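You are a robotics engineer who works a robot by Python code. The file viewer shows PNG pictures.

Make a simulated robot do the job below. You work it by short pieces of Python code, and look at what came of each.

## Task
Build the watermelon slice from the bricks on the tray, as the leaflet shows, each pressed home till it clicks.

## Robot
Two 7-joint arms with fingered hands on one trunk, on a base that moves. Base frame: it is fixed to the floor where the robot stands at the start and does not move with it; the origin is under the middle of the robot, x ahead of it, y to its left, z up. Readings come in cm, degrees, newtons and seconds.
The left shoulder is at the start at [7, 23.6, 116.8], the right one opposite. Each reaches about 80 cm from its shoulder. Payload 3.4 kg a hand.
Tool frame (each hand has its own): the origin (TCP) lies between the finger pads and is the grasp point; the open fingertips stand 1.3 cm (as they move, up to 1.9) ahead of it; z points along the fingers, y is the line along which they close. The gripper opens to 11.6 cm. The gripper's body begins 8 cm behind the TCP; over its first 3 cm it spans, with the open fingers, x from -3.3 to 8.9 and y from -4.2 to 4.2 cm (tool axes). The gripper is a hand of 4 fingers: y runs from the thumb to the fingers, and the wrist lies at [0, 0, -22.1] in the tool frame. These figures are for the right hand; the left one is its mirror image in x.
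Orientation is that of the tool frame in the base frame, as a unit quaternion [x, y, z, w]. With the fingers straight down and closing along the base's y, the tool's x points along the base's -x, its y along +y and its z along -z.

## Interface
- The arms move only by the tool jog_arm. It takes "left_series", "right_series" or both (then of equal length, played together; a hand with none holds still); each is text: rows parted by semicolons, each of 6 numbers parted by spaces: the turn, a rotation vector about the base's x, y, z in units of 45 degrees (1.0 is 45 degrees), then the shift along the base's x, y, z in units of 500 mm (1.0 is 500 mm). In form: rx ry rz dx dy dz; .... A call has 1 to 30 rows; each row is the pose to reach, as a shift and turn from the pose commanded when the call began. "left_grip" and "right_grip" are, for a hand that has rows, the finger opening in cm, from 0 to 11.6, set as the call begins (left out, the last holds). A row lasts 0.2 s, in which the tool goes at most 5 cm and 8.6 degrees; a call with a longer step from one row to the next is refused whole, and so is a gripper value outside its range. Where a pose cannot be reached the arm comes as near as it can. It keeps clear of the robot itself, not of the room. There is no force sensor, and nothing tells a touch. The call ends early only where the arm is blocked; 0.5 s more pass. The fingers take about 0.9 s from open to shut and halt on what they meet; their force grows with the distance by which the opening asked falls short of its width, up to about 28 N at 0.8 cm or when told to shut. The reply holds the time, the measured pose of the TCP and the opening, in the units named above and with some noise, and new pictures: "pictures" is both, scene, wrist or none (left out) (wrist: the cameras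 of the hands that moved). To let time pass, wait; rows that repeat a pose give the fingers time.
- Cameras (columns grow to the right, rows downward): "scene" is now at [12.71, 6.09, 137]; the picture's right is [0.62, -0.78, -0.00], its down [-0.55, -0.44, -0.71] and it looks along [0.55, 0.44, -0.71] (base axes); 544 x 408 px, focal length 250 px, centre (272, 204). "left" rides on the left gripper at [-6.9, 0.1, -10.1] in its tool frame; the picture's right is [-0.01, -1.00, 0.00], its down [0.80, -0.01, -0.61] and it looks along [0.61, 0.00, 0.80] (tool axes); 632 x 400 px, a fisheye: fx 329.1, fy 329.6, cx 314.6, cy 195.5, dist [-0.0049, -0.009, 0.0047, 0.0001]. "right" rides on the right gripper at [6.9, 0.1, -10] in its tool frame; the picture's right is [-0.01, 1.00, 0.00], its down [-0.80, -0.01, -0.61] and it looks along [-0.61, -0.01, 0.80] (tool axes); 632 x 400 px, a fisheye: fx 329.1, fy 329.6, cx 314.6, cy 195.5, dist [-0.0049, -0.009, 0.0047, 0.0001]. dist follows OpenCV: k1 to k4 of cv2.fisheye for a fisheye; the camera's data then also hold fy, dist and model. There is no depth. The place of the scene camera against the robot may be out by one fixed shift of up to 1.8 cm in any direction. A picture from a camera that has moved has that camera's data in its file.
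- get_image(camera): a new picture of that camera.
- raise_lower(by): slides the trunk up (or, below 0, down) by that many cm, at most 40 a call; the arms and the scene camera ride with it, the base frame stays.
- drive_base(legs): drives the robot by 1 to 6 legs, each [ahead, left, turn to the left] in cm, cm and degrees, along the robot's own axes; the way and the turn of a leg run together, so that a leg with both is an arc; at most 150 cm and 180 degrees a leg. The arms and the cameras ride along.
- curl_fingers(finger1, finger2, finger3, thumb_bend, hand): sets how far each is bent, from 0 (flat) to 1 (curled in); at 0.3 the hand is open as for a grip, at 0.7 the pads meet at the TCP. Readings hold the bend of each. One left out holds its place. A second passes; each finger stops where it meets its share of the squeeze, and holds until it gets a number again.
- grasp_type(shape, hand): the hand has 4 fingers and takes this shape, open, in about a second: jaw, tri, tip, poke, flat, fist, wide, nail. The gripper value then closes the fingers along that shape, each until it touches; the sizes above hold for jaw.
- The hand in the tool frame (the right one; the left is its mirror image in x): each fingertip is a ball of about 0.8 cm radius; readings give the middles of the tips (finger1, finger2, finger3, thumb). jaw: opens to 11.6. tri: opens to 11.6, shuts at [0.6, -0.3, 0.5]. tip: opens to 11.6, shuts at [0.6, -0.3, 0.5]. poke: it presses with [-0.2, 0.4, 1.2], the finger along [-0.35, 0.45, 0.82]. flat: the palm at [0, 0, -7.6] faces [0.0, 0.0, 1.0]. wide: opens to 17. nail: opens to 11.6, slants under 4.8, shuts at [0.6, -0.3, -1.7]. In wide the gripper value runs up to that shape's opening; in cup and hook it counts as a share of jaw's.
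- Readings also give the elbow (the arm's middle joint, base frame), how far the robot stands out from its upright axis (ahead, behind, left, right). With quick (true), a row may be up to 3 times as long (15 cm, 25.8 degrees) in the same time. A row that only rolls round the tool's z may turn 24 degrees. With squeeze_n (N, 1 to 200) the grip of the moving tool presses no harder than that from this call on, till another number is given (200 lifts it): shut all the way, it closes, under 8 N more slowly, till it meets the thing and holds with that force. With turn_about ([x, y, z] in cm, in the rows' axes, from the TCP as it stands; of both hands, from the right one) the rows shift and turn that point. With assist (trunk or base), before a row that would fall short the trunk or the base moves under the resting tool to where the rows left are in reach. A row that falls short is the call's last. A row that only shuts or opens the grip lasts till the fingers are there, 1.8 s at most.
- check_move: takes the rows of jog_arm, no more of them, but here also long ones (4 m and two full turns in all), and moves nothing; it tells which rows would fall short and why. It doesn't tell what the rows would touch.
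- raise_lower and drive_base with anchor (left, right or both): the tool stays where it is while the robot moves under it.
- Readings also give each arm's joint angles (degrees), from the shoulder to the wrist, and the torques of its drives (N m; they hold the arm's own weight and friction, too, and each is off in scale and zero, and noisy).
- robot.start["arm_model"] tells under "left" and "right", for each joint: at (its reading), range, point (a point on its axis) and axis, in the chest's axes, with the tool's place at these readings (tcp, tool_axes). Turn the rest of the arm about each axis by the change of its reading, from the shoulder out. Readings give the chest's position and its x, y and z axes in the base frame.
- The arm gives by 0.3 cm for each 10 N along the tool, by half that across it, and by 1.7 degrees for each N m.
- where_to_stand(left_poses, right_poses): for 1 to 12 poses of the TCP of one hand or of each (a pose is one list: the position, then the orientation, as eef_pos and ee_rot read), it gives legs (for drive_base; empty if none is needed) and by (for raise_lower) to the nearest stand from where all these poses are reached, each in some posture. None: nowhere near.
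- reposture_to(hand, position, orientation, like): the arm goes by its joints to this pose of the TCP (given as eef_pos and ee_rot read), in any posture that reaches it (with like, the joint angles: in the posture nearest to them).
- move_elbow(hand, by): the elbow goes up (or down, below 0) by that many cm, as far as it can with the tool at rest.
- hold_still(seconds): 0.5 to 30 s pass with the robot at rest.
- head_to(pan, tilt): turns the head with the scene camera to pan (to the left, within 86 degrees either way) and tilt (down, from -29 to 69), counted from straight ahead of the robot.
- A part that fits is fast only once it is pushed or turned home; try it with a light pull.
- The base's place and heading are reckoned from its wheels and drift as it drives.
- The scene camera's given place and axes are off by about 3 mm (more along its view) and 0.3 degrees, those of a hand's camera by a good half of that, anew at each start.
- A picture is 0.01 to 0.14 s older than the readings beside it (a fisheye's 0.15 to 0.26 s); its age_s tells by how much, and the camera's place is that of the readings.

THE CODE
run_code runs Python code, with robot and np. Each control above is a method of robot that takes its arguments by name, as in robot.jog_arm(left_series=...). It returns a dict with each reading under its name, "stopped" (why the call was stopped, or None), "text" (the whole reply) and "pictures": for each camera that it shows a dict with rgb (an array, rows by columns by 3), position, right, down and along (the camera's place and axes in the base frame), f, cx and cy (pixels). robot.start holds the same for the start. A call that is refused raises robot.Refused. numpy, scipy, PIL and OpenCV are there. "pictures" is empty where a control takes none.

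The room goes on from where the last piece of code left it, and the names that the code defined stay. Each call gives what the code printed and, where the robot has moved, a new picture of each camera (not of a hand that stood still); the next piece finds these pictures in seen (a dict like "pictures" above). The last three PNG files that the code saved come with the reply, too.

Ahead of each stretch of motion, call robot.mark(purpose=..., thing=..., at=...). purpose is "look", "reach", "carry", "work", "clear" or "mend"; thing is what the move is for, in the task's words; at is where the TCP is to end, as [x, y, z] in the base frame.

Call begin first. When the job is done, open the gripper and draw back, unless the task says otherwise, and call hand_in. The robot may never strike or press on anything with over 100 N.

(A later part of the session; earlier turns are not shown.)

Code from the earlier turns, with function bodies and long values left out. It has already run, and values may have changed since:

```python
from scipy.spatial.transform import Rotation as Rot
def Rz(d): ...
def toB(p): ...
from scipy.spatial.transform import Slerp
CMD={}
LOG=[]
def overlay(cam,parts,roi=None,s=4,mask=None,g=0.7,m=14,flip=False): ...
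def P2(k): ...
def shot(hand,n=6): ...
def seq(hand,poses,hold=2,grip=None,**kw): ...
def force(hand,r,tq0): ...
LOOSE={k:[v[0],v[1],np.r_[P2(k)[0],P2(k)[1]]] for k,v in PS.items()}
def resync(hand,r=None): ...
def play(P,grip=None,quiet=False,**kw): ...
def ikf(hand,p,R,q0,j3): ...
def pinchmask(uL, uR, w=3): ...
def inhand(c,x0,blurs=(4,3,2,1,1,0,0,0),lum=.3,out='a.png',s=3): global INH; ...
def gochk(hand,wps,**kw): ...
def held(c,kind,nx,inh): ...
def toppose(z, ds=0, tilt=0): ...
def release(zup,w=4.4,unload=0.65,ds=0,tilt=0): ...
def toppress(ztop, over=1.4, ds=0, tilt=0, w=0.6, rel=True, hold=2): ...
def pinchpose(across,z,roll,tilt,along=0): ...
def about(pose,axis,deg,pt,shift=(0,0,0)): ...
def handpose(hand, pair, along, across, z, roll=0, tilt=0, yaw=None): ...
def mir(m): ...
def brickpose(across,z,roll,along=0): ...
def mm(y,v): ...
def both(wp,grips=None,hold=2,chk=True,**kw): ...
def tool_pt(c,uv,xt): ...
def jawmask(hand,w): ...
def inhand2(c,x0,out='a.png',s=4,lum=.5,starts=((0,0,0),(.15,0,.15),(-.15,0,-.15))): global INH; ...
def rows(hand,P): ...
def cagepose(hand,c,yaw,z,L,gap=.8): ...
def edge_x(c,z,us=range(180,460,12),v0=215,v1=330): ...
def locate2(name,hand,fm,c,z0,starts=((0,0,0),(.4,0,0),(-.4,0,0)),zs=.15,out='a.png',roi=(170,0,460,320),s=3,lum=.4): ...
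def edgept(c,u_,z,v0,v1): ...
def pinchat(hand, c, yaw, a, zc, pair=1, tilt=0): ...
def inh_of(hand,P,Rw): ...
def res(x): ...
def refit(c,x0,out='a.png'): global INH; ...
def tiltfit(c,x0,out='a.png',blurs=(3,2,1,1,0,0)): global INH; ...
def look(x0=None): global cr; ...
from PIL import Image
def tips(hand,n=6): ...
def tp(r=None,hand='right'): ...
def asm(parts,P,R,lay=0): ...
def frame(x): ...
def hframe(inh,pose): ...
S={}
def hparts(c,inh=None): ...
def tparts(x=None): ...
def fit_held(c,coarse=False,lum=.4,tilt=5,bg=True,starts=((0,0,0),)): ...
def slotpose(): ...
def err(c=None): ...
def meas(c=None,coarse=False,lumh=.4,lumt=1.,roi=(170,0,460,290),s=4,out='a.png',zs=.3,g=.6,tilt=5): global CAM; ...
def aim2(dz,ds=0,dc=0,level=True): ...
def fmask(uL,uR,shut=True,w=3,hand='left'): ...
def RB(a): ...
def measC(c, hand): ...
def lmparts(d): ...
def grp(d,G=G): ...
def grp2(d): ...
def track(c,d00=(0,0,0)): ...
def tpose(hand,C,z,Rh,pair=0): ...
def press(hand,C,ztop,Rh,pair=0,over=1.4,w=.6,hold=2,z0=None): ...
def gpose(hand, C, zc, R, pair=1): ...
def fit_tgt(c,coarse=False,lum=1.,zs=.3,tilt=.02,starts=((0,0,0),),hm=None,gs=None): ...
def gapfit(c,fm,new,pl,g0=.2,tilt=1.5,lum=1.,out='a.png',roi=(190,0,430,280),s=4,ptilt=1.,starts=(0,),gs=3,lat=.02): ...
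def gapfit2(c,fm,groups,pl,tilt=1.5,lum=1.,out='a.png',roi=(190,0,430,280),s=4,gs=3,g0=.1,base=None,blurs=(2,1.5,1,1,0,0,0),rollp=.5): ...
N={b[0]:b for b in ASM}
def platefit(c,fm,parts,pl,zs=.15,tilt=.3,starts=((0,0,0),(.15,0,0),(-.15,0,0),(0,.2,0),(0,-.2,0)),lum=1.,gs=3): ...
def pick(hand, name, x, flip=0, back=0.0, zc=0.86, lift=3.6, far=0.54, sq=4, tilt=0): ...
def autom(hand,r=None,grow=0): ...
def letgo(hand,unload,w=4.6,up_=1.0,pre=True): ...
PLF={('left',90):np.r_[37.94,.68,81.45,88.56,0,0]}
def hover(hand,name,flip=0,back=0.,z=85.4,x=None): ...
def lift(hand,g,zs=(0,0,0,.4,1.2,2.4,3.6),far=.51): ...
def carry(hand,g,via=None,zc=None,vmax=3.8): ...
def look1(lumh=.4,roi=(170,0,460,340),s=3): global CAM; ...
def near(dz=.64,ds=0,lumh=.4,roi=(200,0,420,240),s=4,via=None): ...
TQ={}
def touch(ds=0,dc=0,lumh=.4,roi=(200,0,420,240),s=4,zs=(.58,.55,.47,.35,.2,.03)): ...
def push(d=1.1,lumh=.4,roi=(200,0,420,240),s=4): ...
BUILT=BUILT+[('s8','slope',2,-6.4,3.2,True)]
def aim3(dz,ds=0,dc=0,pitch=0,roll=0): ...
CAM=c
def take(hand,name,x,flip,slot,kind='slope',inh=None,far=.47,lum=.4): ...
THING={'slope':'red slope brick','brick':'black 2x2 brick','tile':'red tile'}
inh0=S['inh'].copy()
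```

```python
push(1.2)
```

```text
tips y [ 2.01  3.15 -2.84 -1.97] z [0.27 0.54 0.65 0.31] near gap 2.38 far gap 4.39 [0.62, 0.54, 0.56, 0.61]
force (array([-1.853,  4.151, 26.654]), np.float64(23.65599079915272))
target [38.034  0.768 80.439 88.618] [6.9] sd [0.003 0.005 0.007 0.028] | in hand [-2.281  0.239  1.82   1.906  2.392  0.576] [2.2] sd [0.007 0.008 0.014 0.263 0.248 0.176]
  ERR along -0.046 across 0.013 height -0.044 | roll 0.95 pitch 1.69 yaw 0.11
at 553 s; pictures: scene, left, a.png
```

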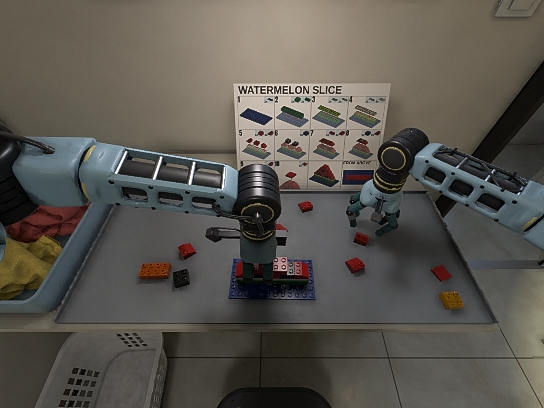

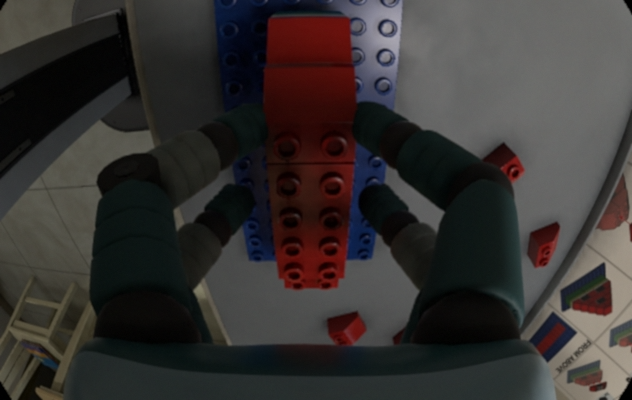

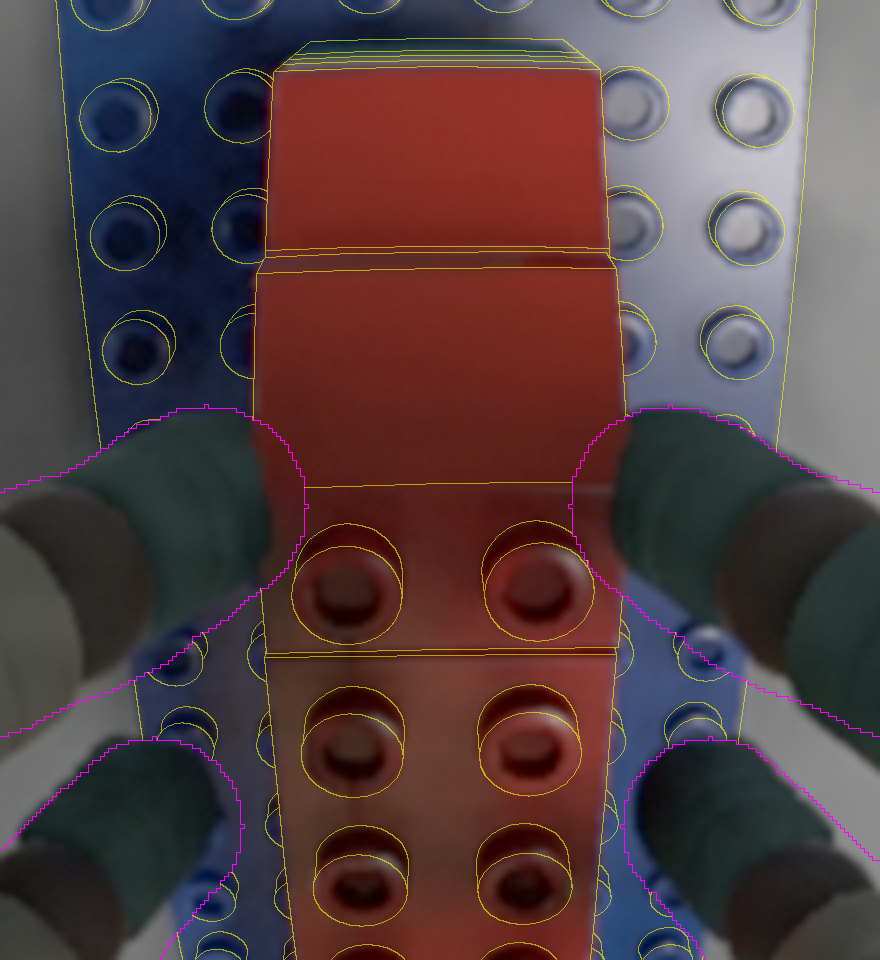

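```python
def done(hand,name,tup,w,unload=.9,up_=2.9):
    N[name]=tup; BUILT.append(tup)
    robot.mark(purpose='clear',thing=THING[tup[1]],at=toB(CMD[hand][0]+[0,0,4]).tolist())
    letgo(hand,unload,w=w,up_=up_,pre=False)
    c=shot(hand,8); fm=autom(hand); z=PLF[hand,90][2]
    pl=platefit(c,fm,BUILT,np.r_[S['tx'][:2],z+.1,S['tx'][3],0,0])
    xx=gapfit2(c,fm,[[tup]],pl,base=BUILT[:-1],g0=0,out='c.png',s=3)
    d=np.r_[xx[:2],0,xx[3],0,0]-np.r_[PLF[hand,90][:2],0,PLF[hand,90][3],0,0]; print('model shift',d[:4])
    if np.hypot(*d[:2])<.8:
        PLF[hand,90]=np.array(PLF[hand,90])+d
    return xx
def travel(hand,gh,thing,zc=None,grip=4.6,vmax=4.2,rise=.6):
    p,R=CMD[hand]; robot.mark(purpose='reach',thing=thing,at=toB(gh[0]).tolist())
    sl=Slerp([0,1],Rot.from_matrix([R,gh[1]])); d=gh[0]-p; d[2]=0; n=np.linalg.norm(d); e=d/n
    w=[(p+e*min(3.5,n*.25)+[0,0,rise],sl(.2).as_matrix()),(np.r_[(p+d*.62)[:2],max(p[2]-1,gh[0][2]+2)],sl(.62).as_matrix()),(np.r_[(gh[0]-e*1.0)[:2],gh[0][2]+1.6],sl(.95).as_matrix()),gh]
    return gochk(hand,w,grip=grip,vmax=vmax,wmax=8.4,hold=3,blend=.3)
done('left','s1',('s1','slope',2,4.8,5.12,False),w=5.2)
print(CMD['left'][0])
travel('left',hover('left','s3',flip=180,back=.25,z=85.4),'red slope brick')
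c=shot('left',8); x3=locate2('s3','left',autom('left'),c,80.7,lum=.3,out='b.png',starts=((0,0,0),(.5,0,0),(-.5,0,0),(0,.5,0),(0,-.5,0)))
```

```text
tips y [ 3.35  3.44 -3.42 -3.39] z [0.4  0.52 0.5  0.44] near gap 5.14 far gap 5.26 [0.52, 0.52, 0.52, 0.51]
plate alone [37.95   0.932 81.613 88.373  0.421  0.388] [6.0] [0.005 0.009 0.016 0.049 0.098 0.126]
plate [37.94   0.953 81.636 88.491  0.443  0.177] [5.7]
   s1 gap 0.028 +- 0.023 pitch 1.07 +- 0.30 roll 0.12
model shift [-0.039  0.072  0.    -0.149]
[38.275  3.216 91.259]
left t 557.5 cmd [46.817 20.401 85.4  ] yaw 127.5 dev [0.12 0.16 0.01] [ 0.1 -0.2  0.1] w 4.58 
   q [93.9, 47.5, -110.9, 102.1, -91.5, 71.8, 92.0] tq [12.4, -0.98, 6.17, -0.92, 0.09, -0.02, 0.1]
locate s3 [ 44.92   21.755 307.555  80.799] moved [-0.665  0.03   0.011] [2.6]
at 558 s; pictures: scene, left, c.png, b.png
```

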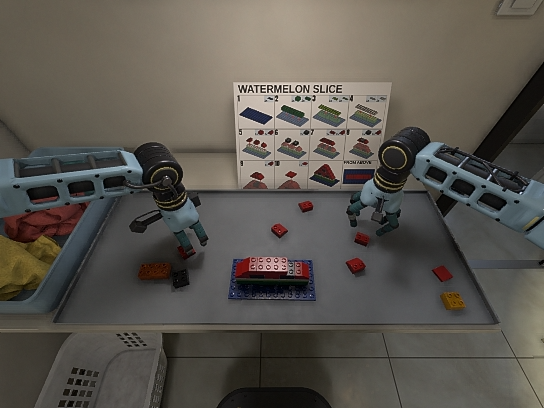

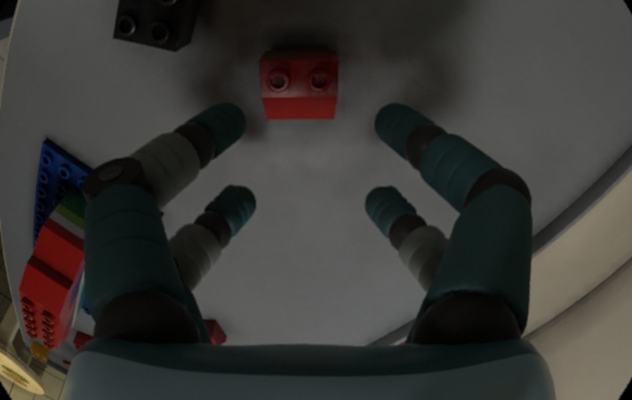

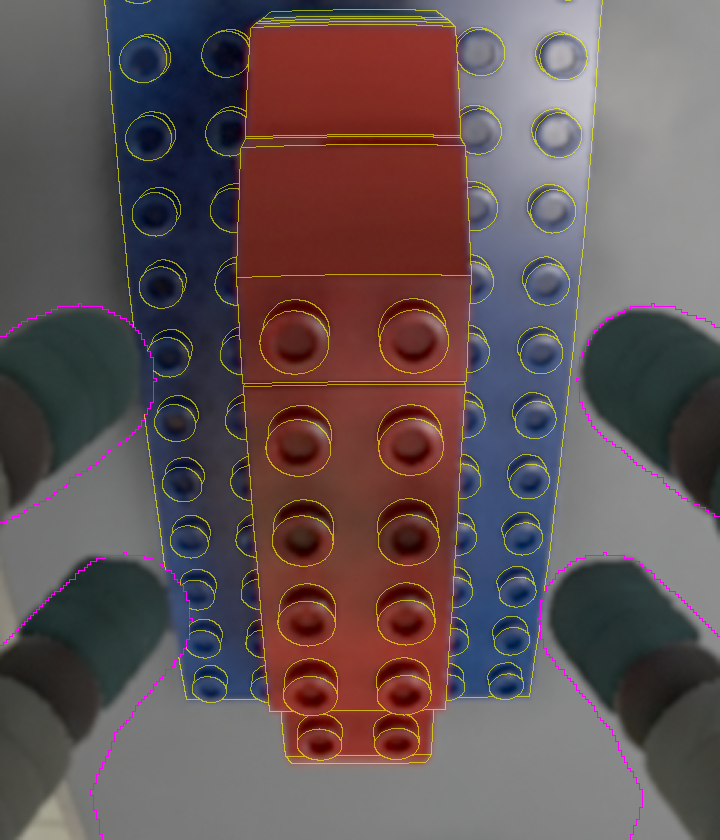

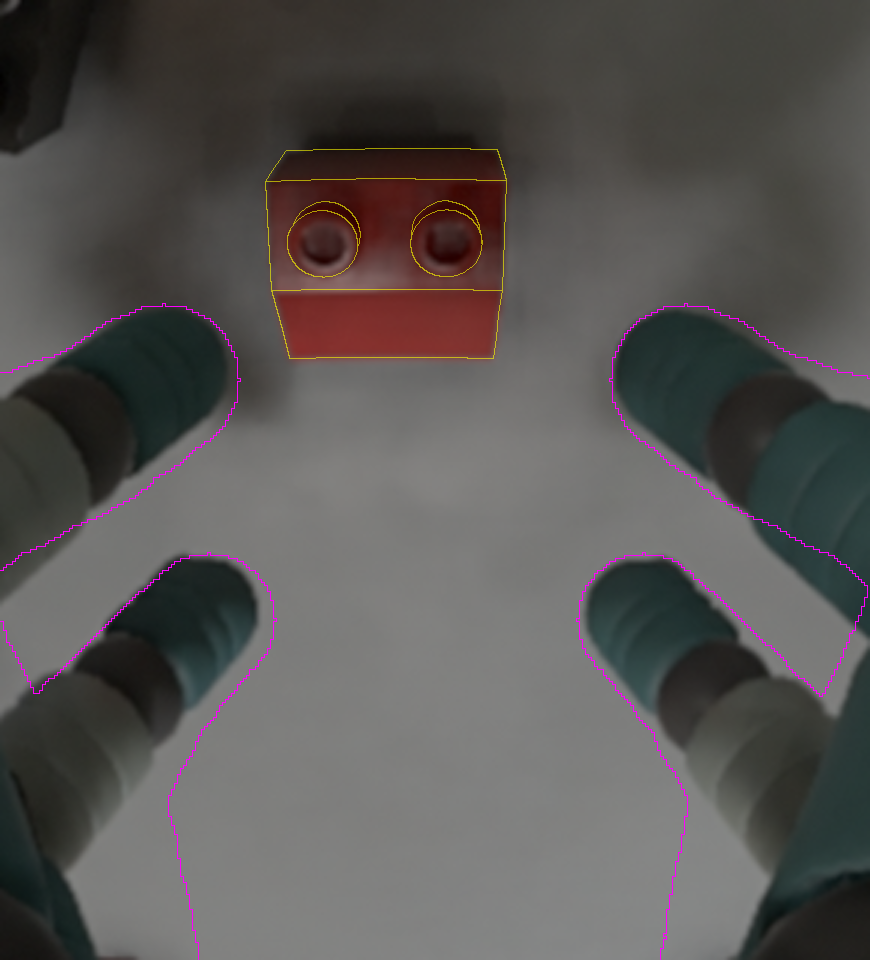

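```python
f=take('left','s3',x3,180,(-4.8,5.12),far=.5)
assert f['rms'][0]<4.5
gg=aim2(1.4,-.7,level=False); print(gg[0],CMD['left'][0])
carry('left',gg,zc=gg[0][2]+2.5)
look1()
```

```text
tips y [ 2.21  2.53 -2.33 -2.28] z [0.44 0.53 0.54 0.46] near gap 2.89 far gap 3.26 [0.59, 0.59, 0.6, 0.6]
   tips y [ 2.21  0.52 -0.4  -1.79] z [0.44 0.33 0.44 0.34] near gap 2.40 far gap -0.68 [0.6, 0.72, 0.72, 0.62]
   tips y [ 2.21  2.54 -2.5  -1.78] z [0.44 0.54 0.62 0.34] near gap 2.39 far gap 3.44 [0.6, 0.58, 0.58, 0.62]
[-1.819  0.381  1.477 -2.1    0.818 -0.027] [2.7]
[38.182 -6.395 89.406] [46.152 20.432 85.759]
left t 566.7 cmd [38.182 -6.395 89.406] yaw 88.5 dev [ 0.022  0.042 -0.056] [-0.   0.1  0. ] w 2.58 
   q [92.9, 4.2, -102.4, 92.0, -85.5, 78.6, 85.4] tq [12.17, 0.41, 5.98, -0.71, 0.02, -0.11, 0.14]
   tips y [ 2.13  2.63 -2.58 -1.78] z [0.47 0.66 0.57 0.34] near gap 2.31 far gap 3.61 [0.6, 0.57, 0.57, 0.62]
target [38.076  0.918 81.437 88.621] [8.3] sd [0.004 0.005 0.015 0.065] | in hand [-1.843  0.38   1.413 -1.703  0.992 -0.217] [2.6] sd [0.01  0.009 0.019 0.204 0.124 0.137]
  ERR along -0.642 across 0.145 height 1.480 | roll 0.40 pitch 0.20 yaw -0.31
at 567 s; pictures: scene, left, b.png, a.png
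```

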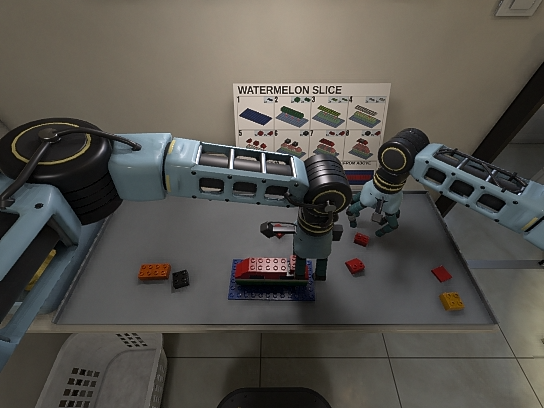

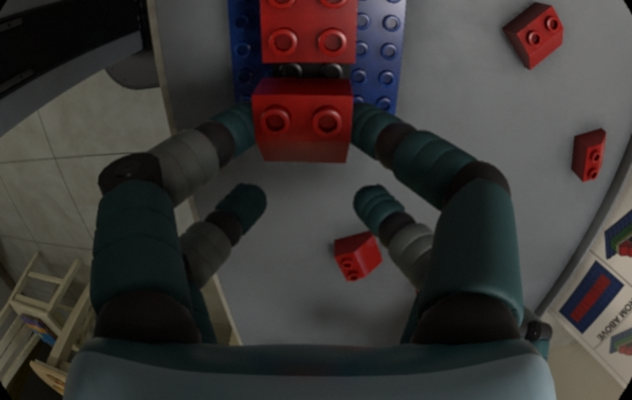

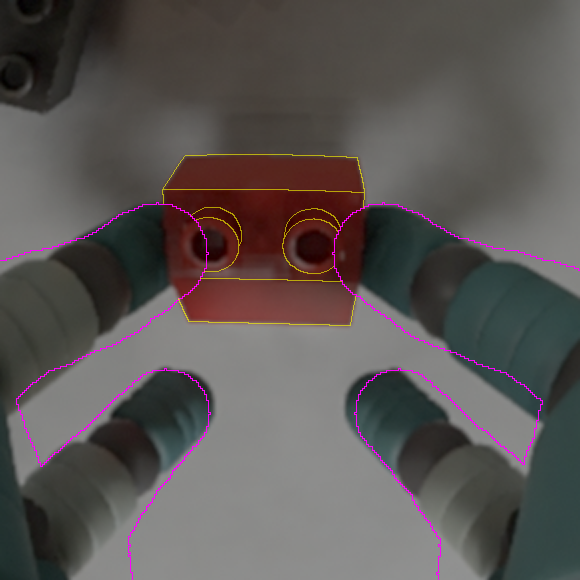

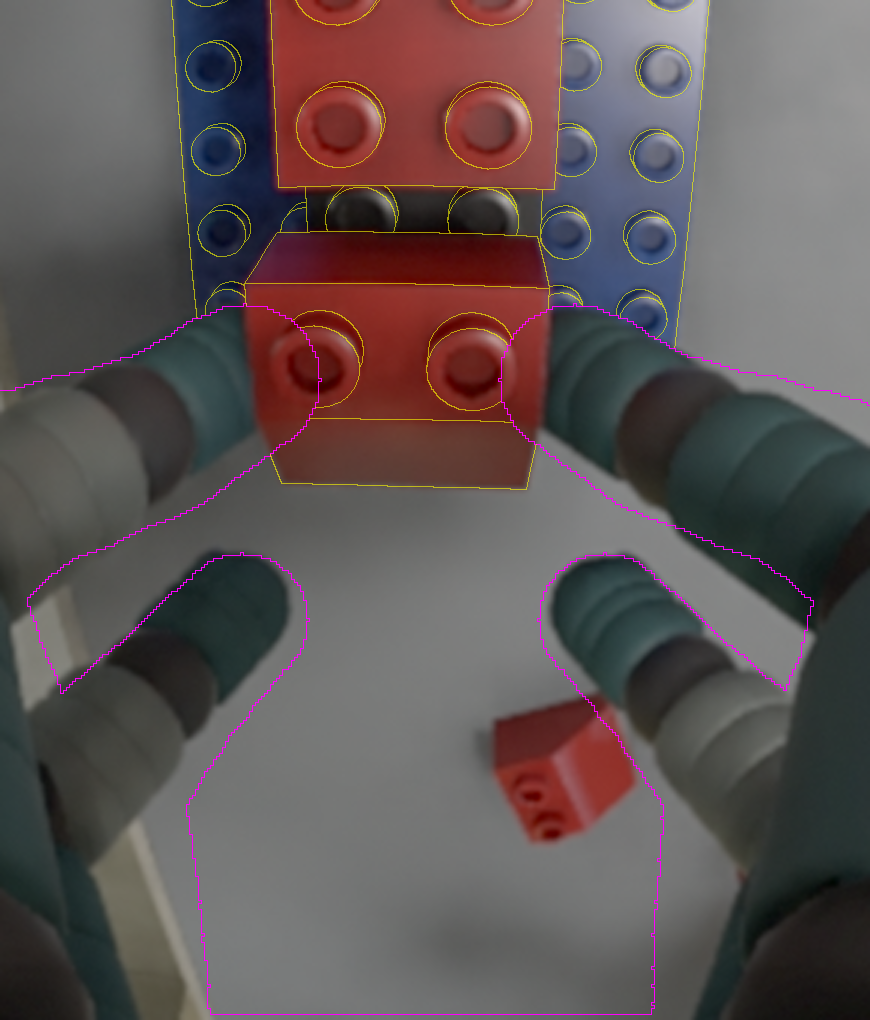

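```python
def meas2(zs=.2,roi=(200,0,420,240),s=4,starts=((0,0,0),)):
    global CAM
    h=S['hand']; c=shot(h,8); CAM=c
    f=fit_tgt(c,False,1.,zs,starts=starts); print('target',f['x'][:4],f['rms'])
    hp=[dict(q,lay=1+S['slot'][1]) for q in hparts(c)]
    Image.fromarray(overlay(c,tparts()+hp,roi=roi,s=s,mask=S['fm'],g=.6)).save('a.png')
    return err(c)
S['inh']=np.array([-1.835,.38,1.43,-1.85,.93,-.15])
seq('left',[aim3(1.15,-.45),aim3(.85,-.25),aim3(.68,-.1),aim3(.62,-.02)],hold=4,quiet=True)
meas2()
```

```text
target [38.018  0.856 81.358 88.501] [8.9]
  ERR along 0.043 across -0.068 height 0.699 | roll 0.01 pitch 0.00 yaw 0.12
at 568 s; pictures: scene, left, a.png
```

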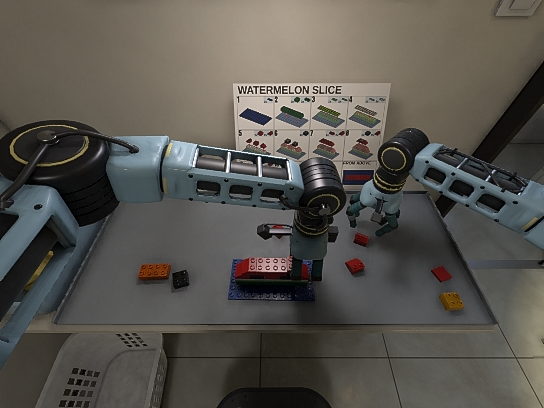

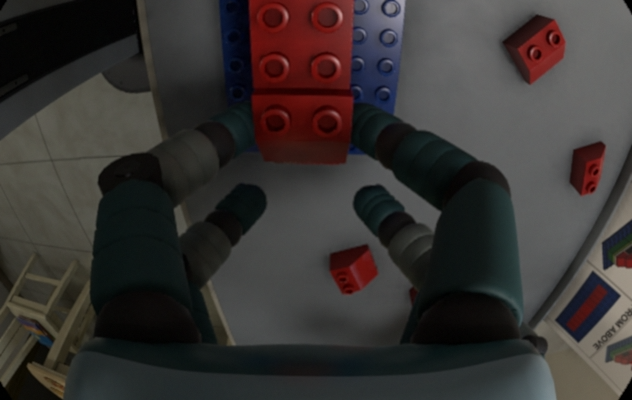

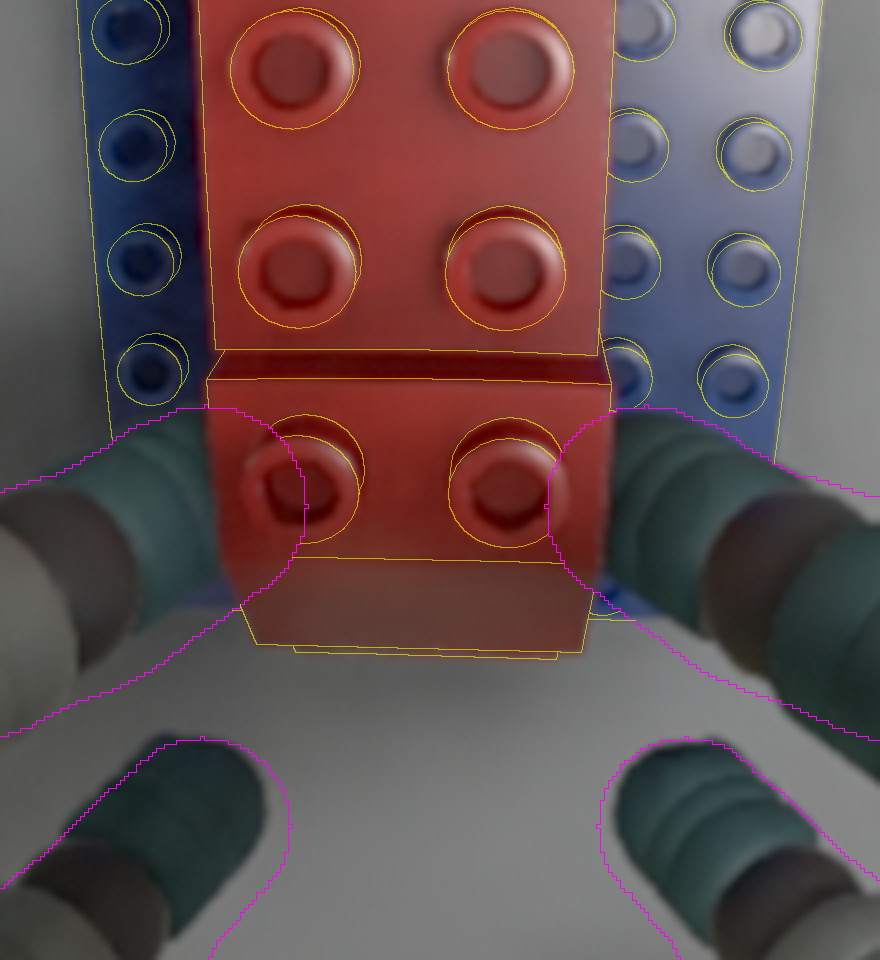

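```python
def touch2(tup,ds=0,dc=0,zs=(.6,.55,.47,.35,.2,.03)):
    h=S['hand']; TQ[h]=np.array(LOG[-1][h+'_joint torques'])
    robot.mark(purpose='work',thing=THING[tup[1]],at=toB(aim2(0,level=False)[0]).tolist())
    r=seq(h,[aim3(z,ds,dc) for z in zs],hold=3,quiet=True); print('force',force(h,r,TQ[h]))
    S['tx'][2]-=.2; meas2(zs=.5)
    return gapfit2(CAM,S['fm'],[[tup]],S['tx'],g0=.3,roi=(200,0,420,240))
def push2(tup,d=1.2):
    h=S['hand']; p,R=CMD[h]; n=int(np.ceil(d/.3))
    r=seq(h,[(p-[0,0,d*(i+1)/n],R) for i in range(n)],hold=2,quiet=True); tp(hand=h); print('force',force(h,r,TQ[h]))
    S['tx'][2]-=.58*d; S['fm']=autom(h); meas2(zs=.5,starts=((0,0,0),(0,0,.25),(0,0,-.25)))
    return gapfit2(CAM,S['fm'],[[tup]],S['tx'],g0=0,roi=(200,0,420,240))
t3=('s3','slope',2,-4.8,5.12,True)
xx=touch2(t3,ds=.02)
```

```text
force (array([-0.081,  1.465,  6.067]), np.float64(5.35806948509292))
target [38.05   0.863 81.114 88.273] [8.7]
  ERR along 0.012 across 0.014 height 0.275 | roll -0.01 pitch 0.00 yaw 0.23
plate [38.063  0.901 81.159 88.194  0.321 -0.067] [8.1]
   s3 gap 0.315 +- 0.019 pitch 1.03 +- 0.18 roll 0.23
at 570 s; pictures: scene, left, a.png
```

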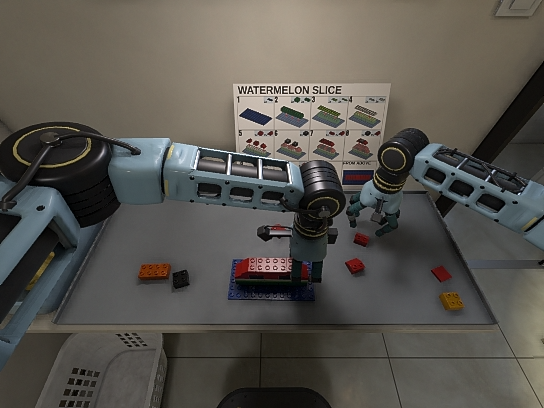

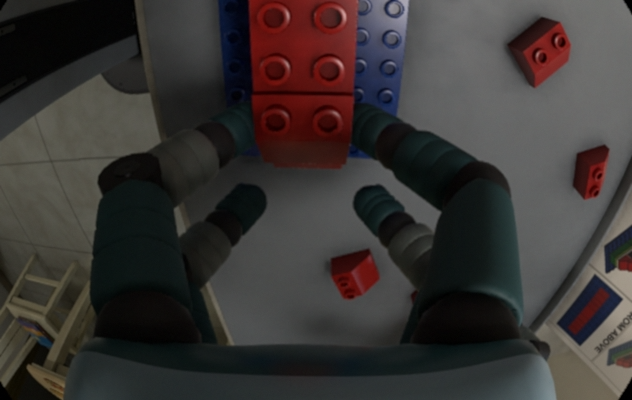

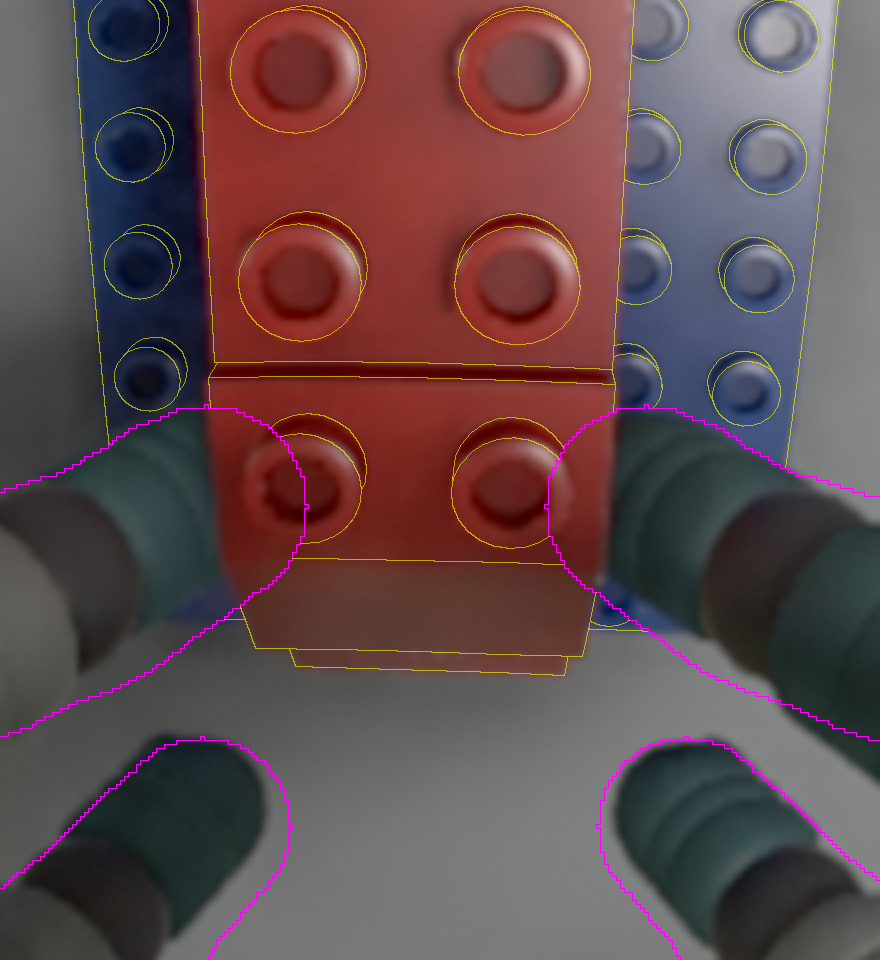

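```python
xx=push2(t3,1.2)
```

```text
tips y [ 2.24  2.63 -2.58 -1.78] z [0.38 0.66 0.57 0.34] near gap 2.42 far gap 3.61 [0.6, 0.57, 0.57, 0.62]
force (array([ 0.222,  3.026, 27.307]), np.float64(26.03003993025027))
target [38.077  0.885 80.376 88.142] [9.1]
  ERR along -0.014 across 0.030 height -0.191 | roll -0.02 pitch -0.04 yaw 0.36
plate [38.067  0.876 80.371 88.199 -0.093  0.111] [8.6]
   s3 gap 0.020 +- 0.021 pitch 0.36 +- 0.20 roll 0.35
at 572 s; pictures: scene, left, a.png
```

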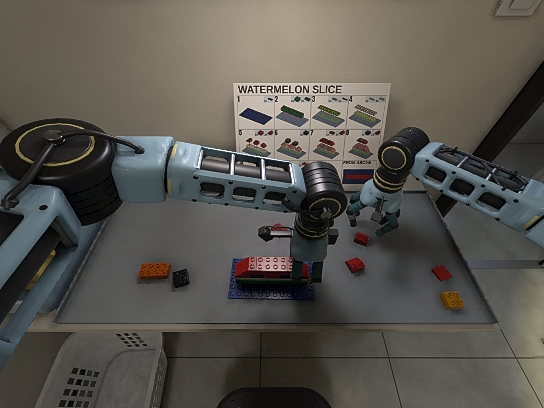

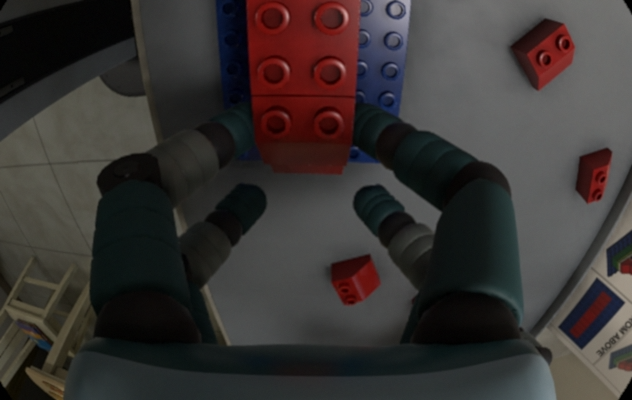

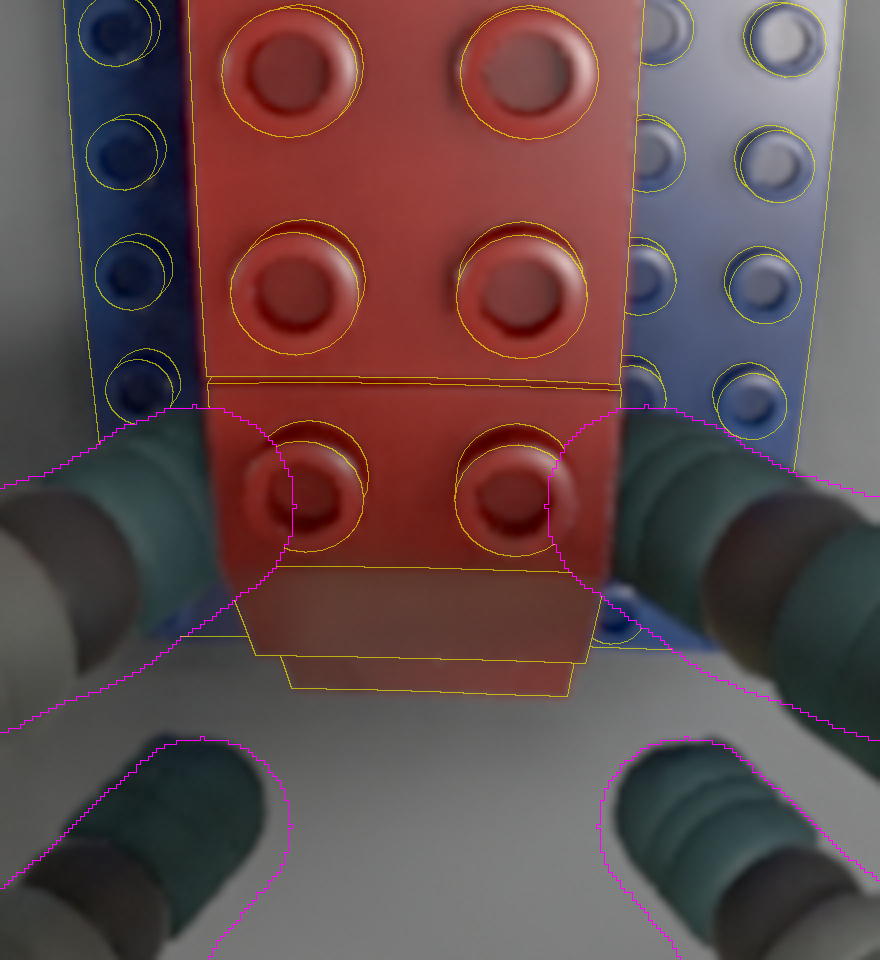

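```python
done('left','s3',t3,w=4.7,unload=1.0,up_=3.4)
print(CMD['left'][0])
LOOSE['bk1'][2]=np.array([37.9,21.3,107.4])
travel('left',hover('left','bk1',flip=0,z=85.5),'black 2x2 brick')
c=shot('left',8); xb1=locate2('bk1','left',autom('left'),c,80.75,lum=1,out='b.png',starts=((0,0,0),(.5,0,0),(-.5,0,0),(0,.5,0),(0,-.5,0)))
```

```text
tips y [ 3.19  3.09 -3.27 -3.18] z [0.46 0.46 0.49 0.53] near gap 4.77 far gap 4.76 [0.54, 0.54, 0.54, 0.54]
plate alone [38.064  0.859 81.922 88.104  0.235  0.677] [5.6] [0.008 0.008 0.025 0.078 0.169 0.181]
plate [38.039  0.885 82.007 88.297  0.505  0.068] [6.2]
   s3 gap 0.032 +- 0.024 pitch 0.44 +- 0.20 roll 0.12
model shift [ 0.099 -0.068  0.    -0.194]
[38.273 -5.792 91.242]
left t 576.2 cmd [38.675 19.395 85.5  ] yaw 107.4 dev [0.065 0.142 0.04 ] [ 0.1  0.2 -0.1] w 4.62 
   q [96.4, 55.4, -114.4, 121.9, -97.2, 71.9, 84.1] tq [10.75, -1.32, 5.63, -0.15, 0.06, -0.03, 0.17]
locate bk1 [ 37.624  21.61  107.766  80.77 ] moved [-0.276  0.31   0.366] [7.6]
at 576 s; pictures: scene, left, c.png, b.png
```

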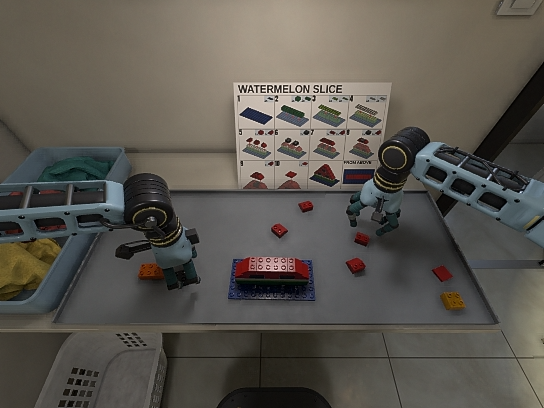

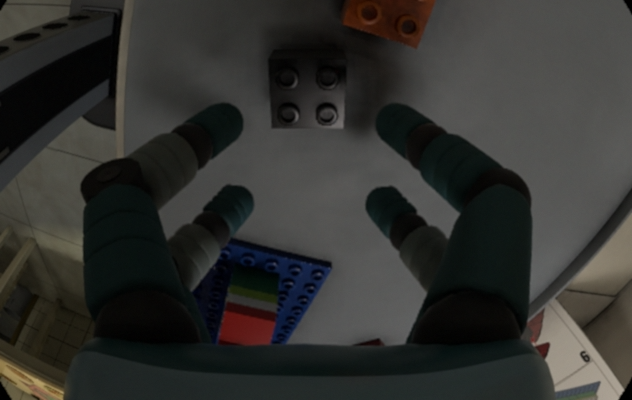

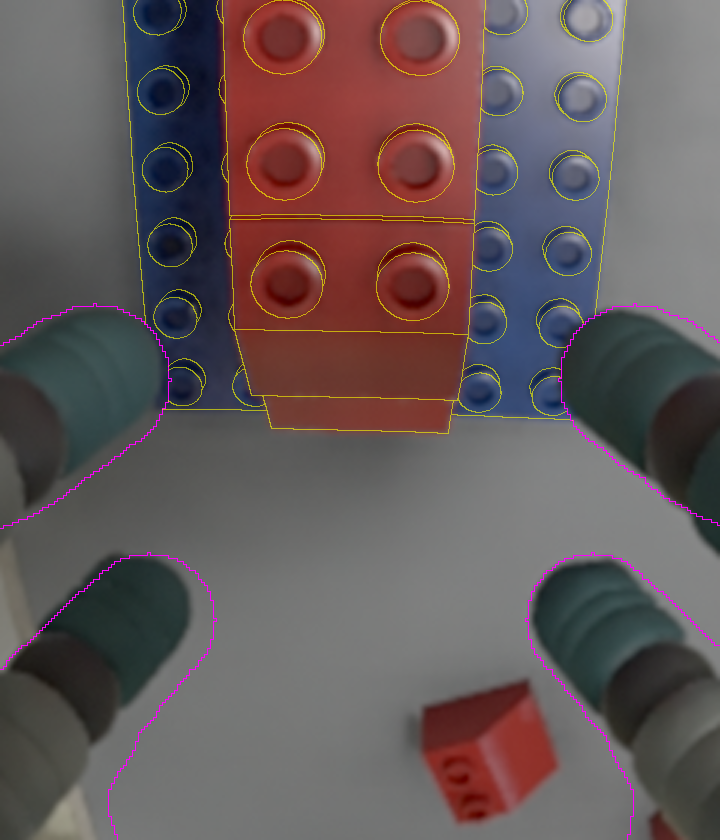

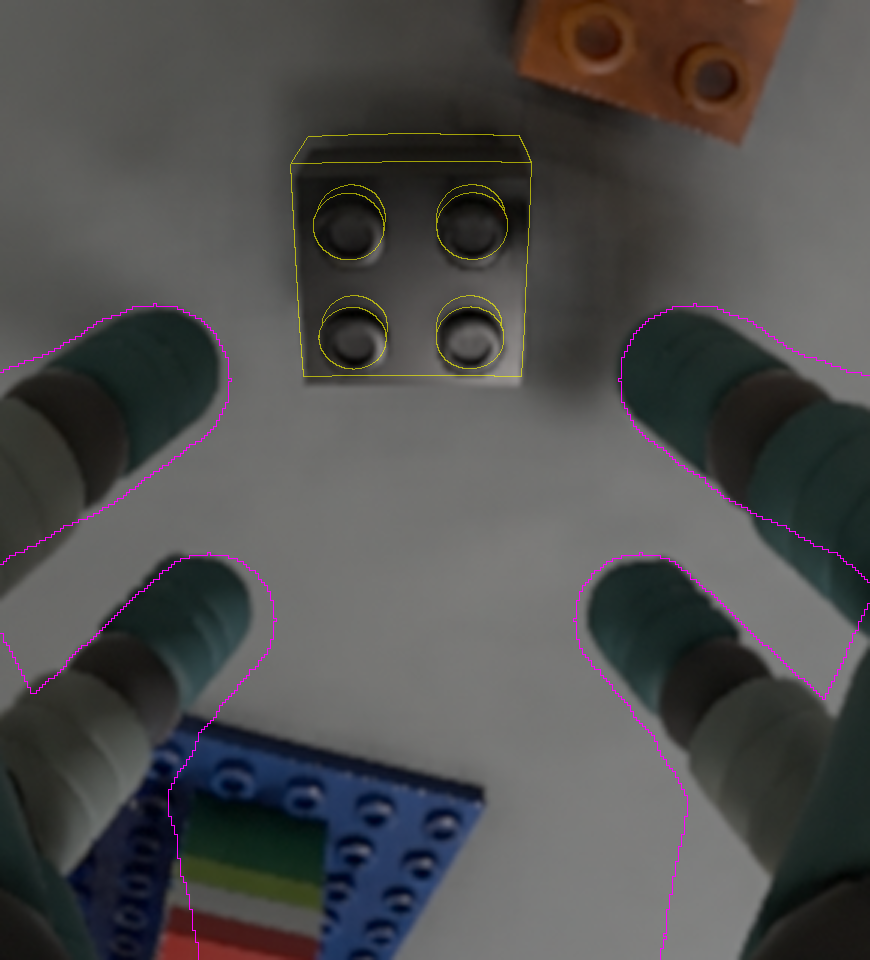

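```python
xb1[:2]-=Rz(xb1[2])[:2,0]*.13
f=take('left','bk1',xb1,0,(0,7.04),kind='brick',far=.465,lum=1)
gg=aim2(1.3,0,level=False); print(gg[0],CMD['left'][0])
assert abs(f['x'][2]-1.5)<.7
carry('left',gg,zc=gg[0][2]+1.2)
look1(lumh=1)
```

```text
tips y [ 2.28  2.38 -2.13 -2.36] z [0.58 0.44 0.52 0.54] near gap 3.04 far gap 2.91 [0.6, 0.59, 0.6, 0.6]
   tips y [ 2.01  0.49 -0.43 -1.92] z [0.35 0.22 0.29 0.33] near gap 2.33 far gap -0.68 [0.61, 0.72, 0.72, 0.6]
   tips y [ 2.01  3.2  -2.89 -2.  ] z [0.35 0.53 0.57 0.36] near gap 2.41 far gap 4.49 [0.61, 0.53, 0.55, 0.61]
[-2.085  0.234  1.478 -0.423  0.767 -0.379] [4.6]
[38.235 -1.225 91.238] [38.452 19.585 85.73 ]
left t 584.4 cmd [38.235 -1.225 91.238] yaw 88.7 dev [ 0.02  -0.015 -0.148] [-0.1  0.1  0.2] w 2.58 
   q [97.8, 15.2, -103.0, 104.0, -85.0, 78.4, 86.3] tq [12.91, 0.58, 6.13, -0.87, 0.06, -0.04, 0.1]
   tips y [ 2.01  3.37 -2.89 -2.  ] z [0.35 0.65 0.57 0.36] near gap 2.41 far gap 4.66 [0.62, 0.53, 0.55, 0.61]
target [38.012  0.943 81.387 88.428] [7.5] sd [0.004 0.005 0.014 0.052] | in hand [-2.046  0.224  1.461  0.045  2.128 -0.508] [5.3] sd [0.014 0.011 0.018 0.318 0.262 0.17 ]
  ERR along -0.094 across -0.039 height 1.378 | roll 0.46 pitch 1.38 yaw -0.25
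at 584 s; pictures: scene, left, b.png, a.png
```

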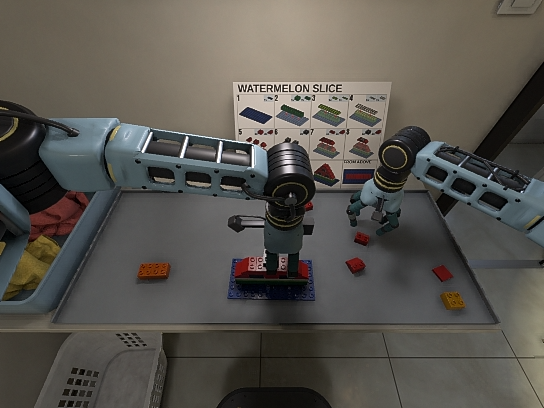

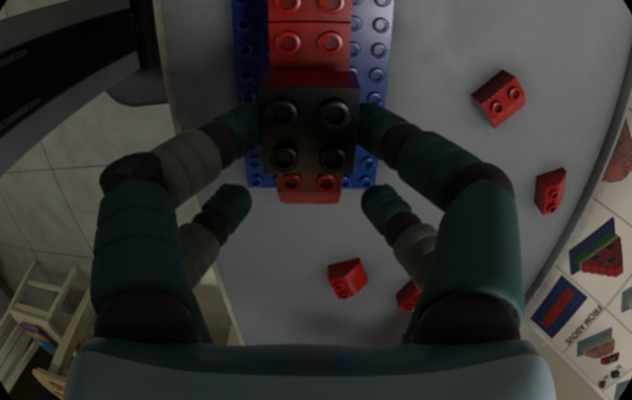

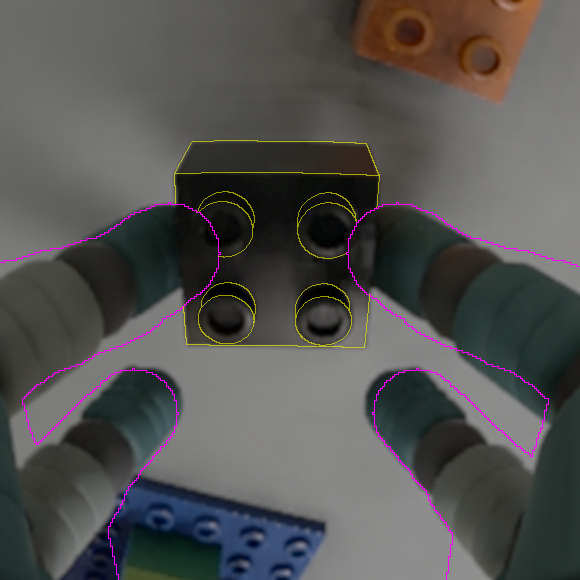

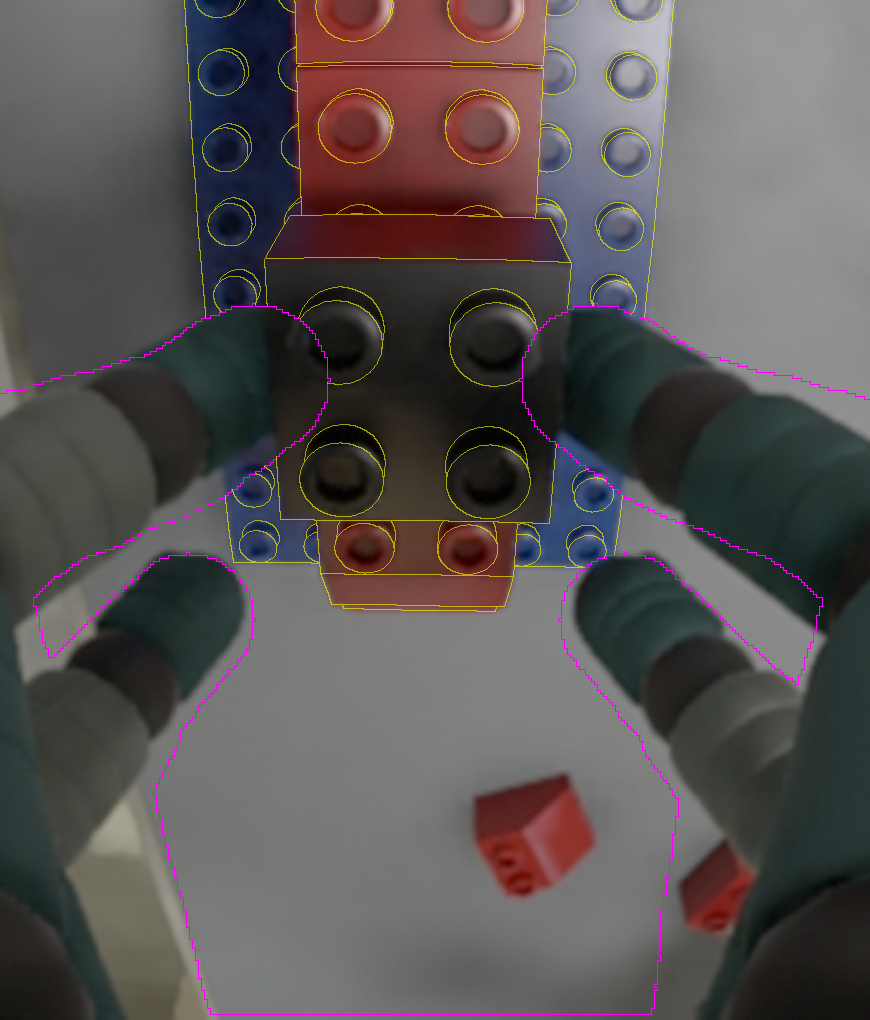

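```python
S['inh']=np.array([-2.065,.23,1.47,-.2,1.4,-.45])
near(.62,lumh=1)
```

```text
target [37.981  0.832 81.314 88.692] [7.9] sd [0.004 0.005 0.013 0.049] | in hand [-2.054  0.193  1.482 -0.728  1.727 -0.273] [4.8] sd [0.012 0.008 0.018 0.248 0.238 0.155]
  ERR along 0.102 across -0.067 height 0.681 | roll -0.52 pitch 0.33 yaw -0.09
at 586 s; pictures: scene, left, a.png
```

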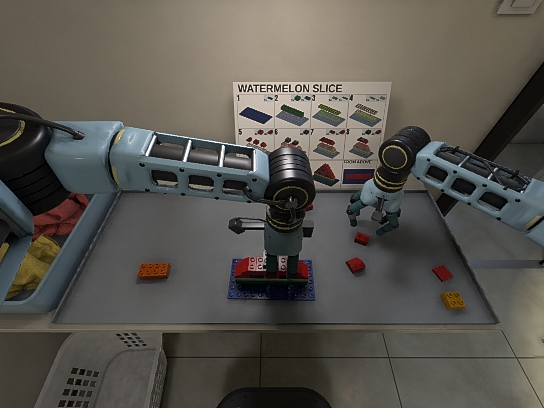

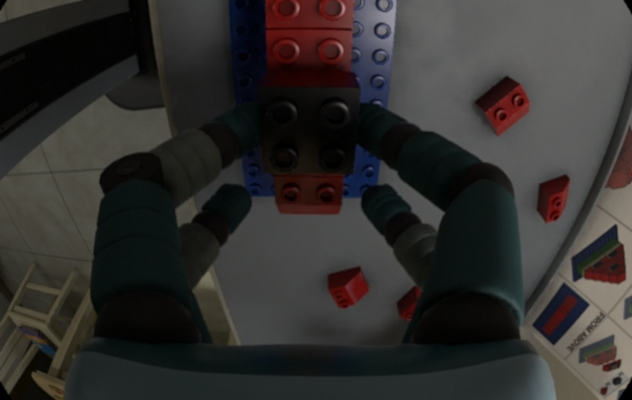

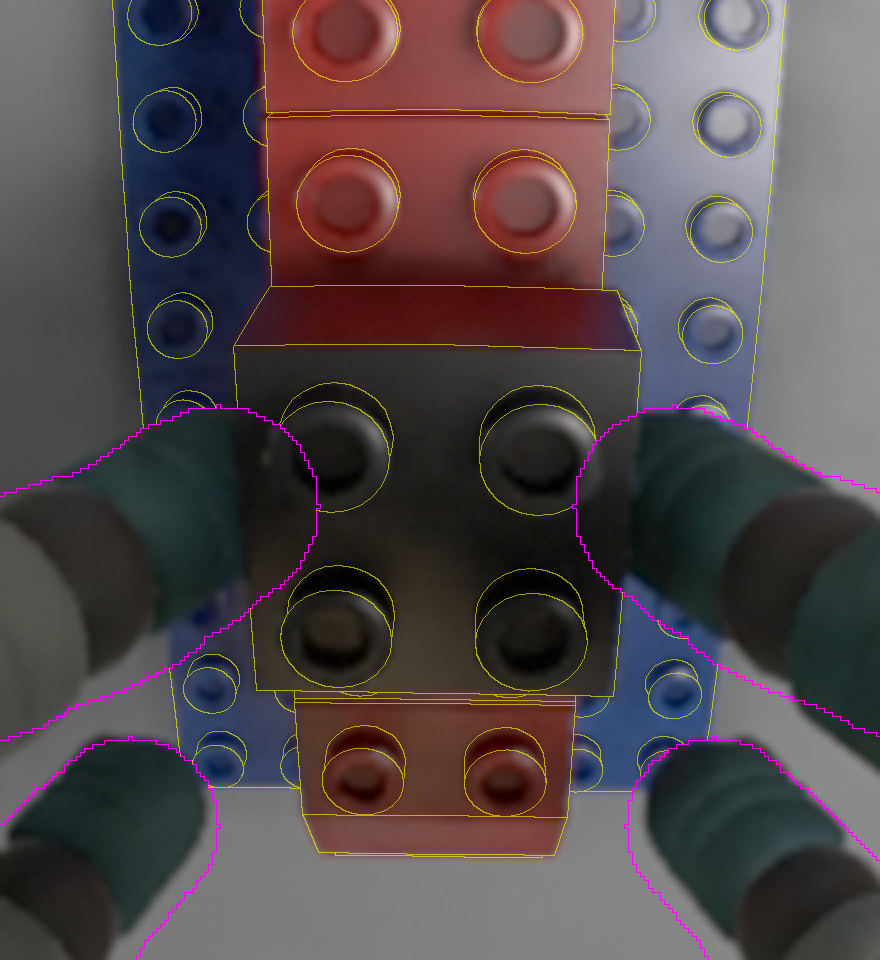

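```python
robot.mark(purpose='work',thing='black 2x2 brick',at=toB(aim2(0,level=False)[0]).tolist())
S['inh']=np.array([-2.06,.205,1.48,-.5,1.55,-.35])
touch(lumh=1)
```

```text
force (array([-0.244,  0.975,  7.329]), np.float64(6.787182859500689))
target [37.995  0.902 81.108 88.413] [7.6] sd [0.004 0.004 0.011 0.046] | in hand [-2.115  0.175  1.383 -1.299  0.949 -0.343] [4.7] sd [0.009 0.009 0.015 0.279 0.18  0.154]
  ERR along -0.016 across -0.017 height 0.335 | roll -0.81 pitch -0.60 yaw 0.27
at 588 s; pictures: scene, left, a.png
```

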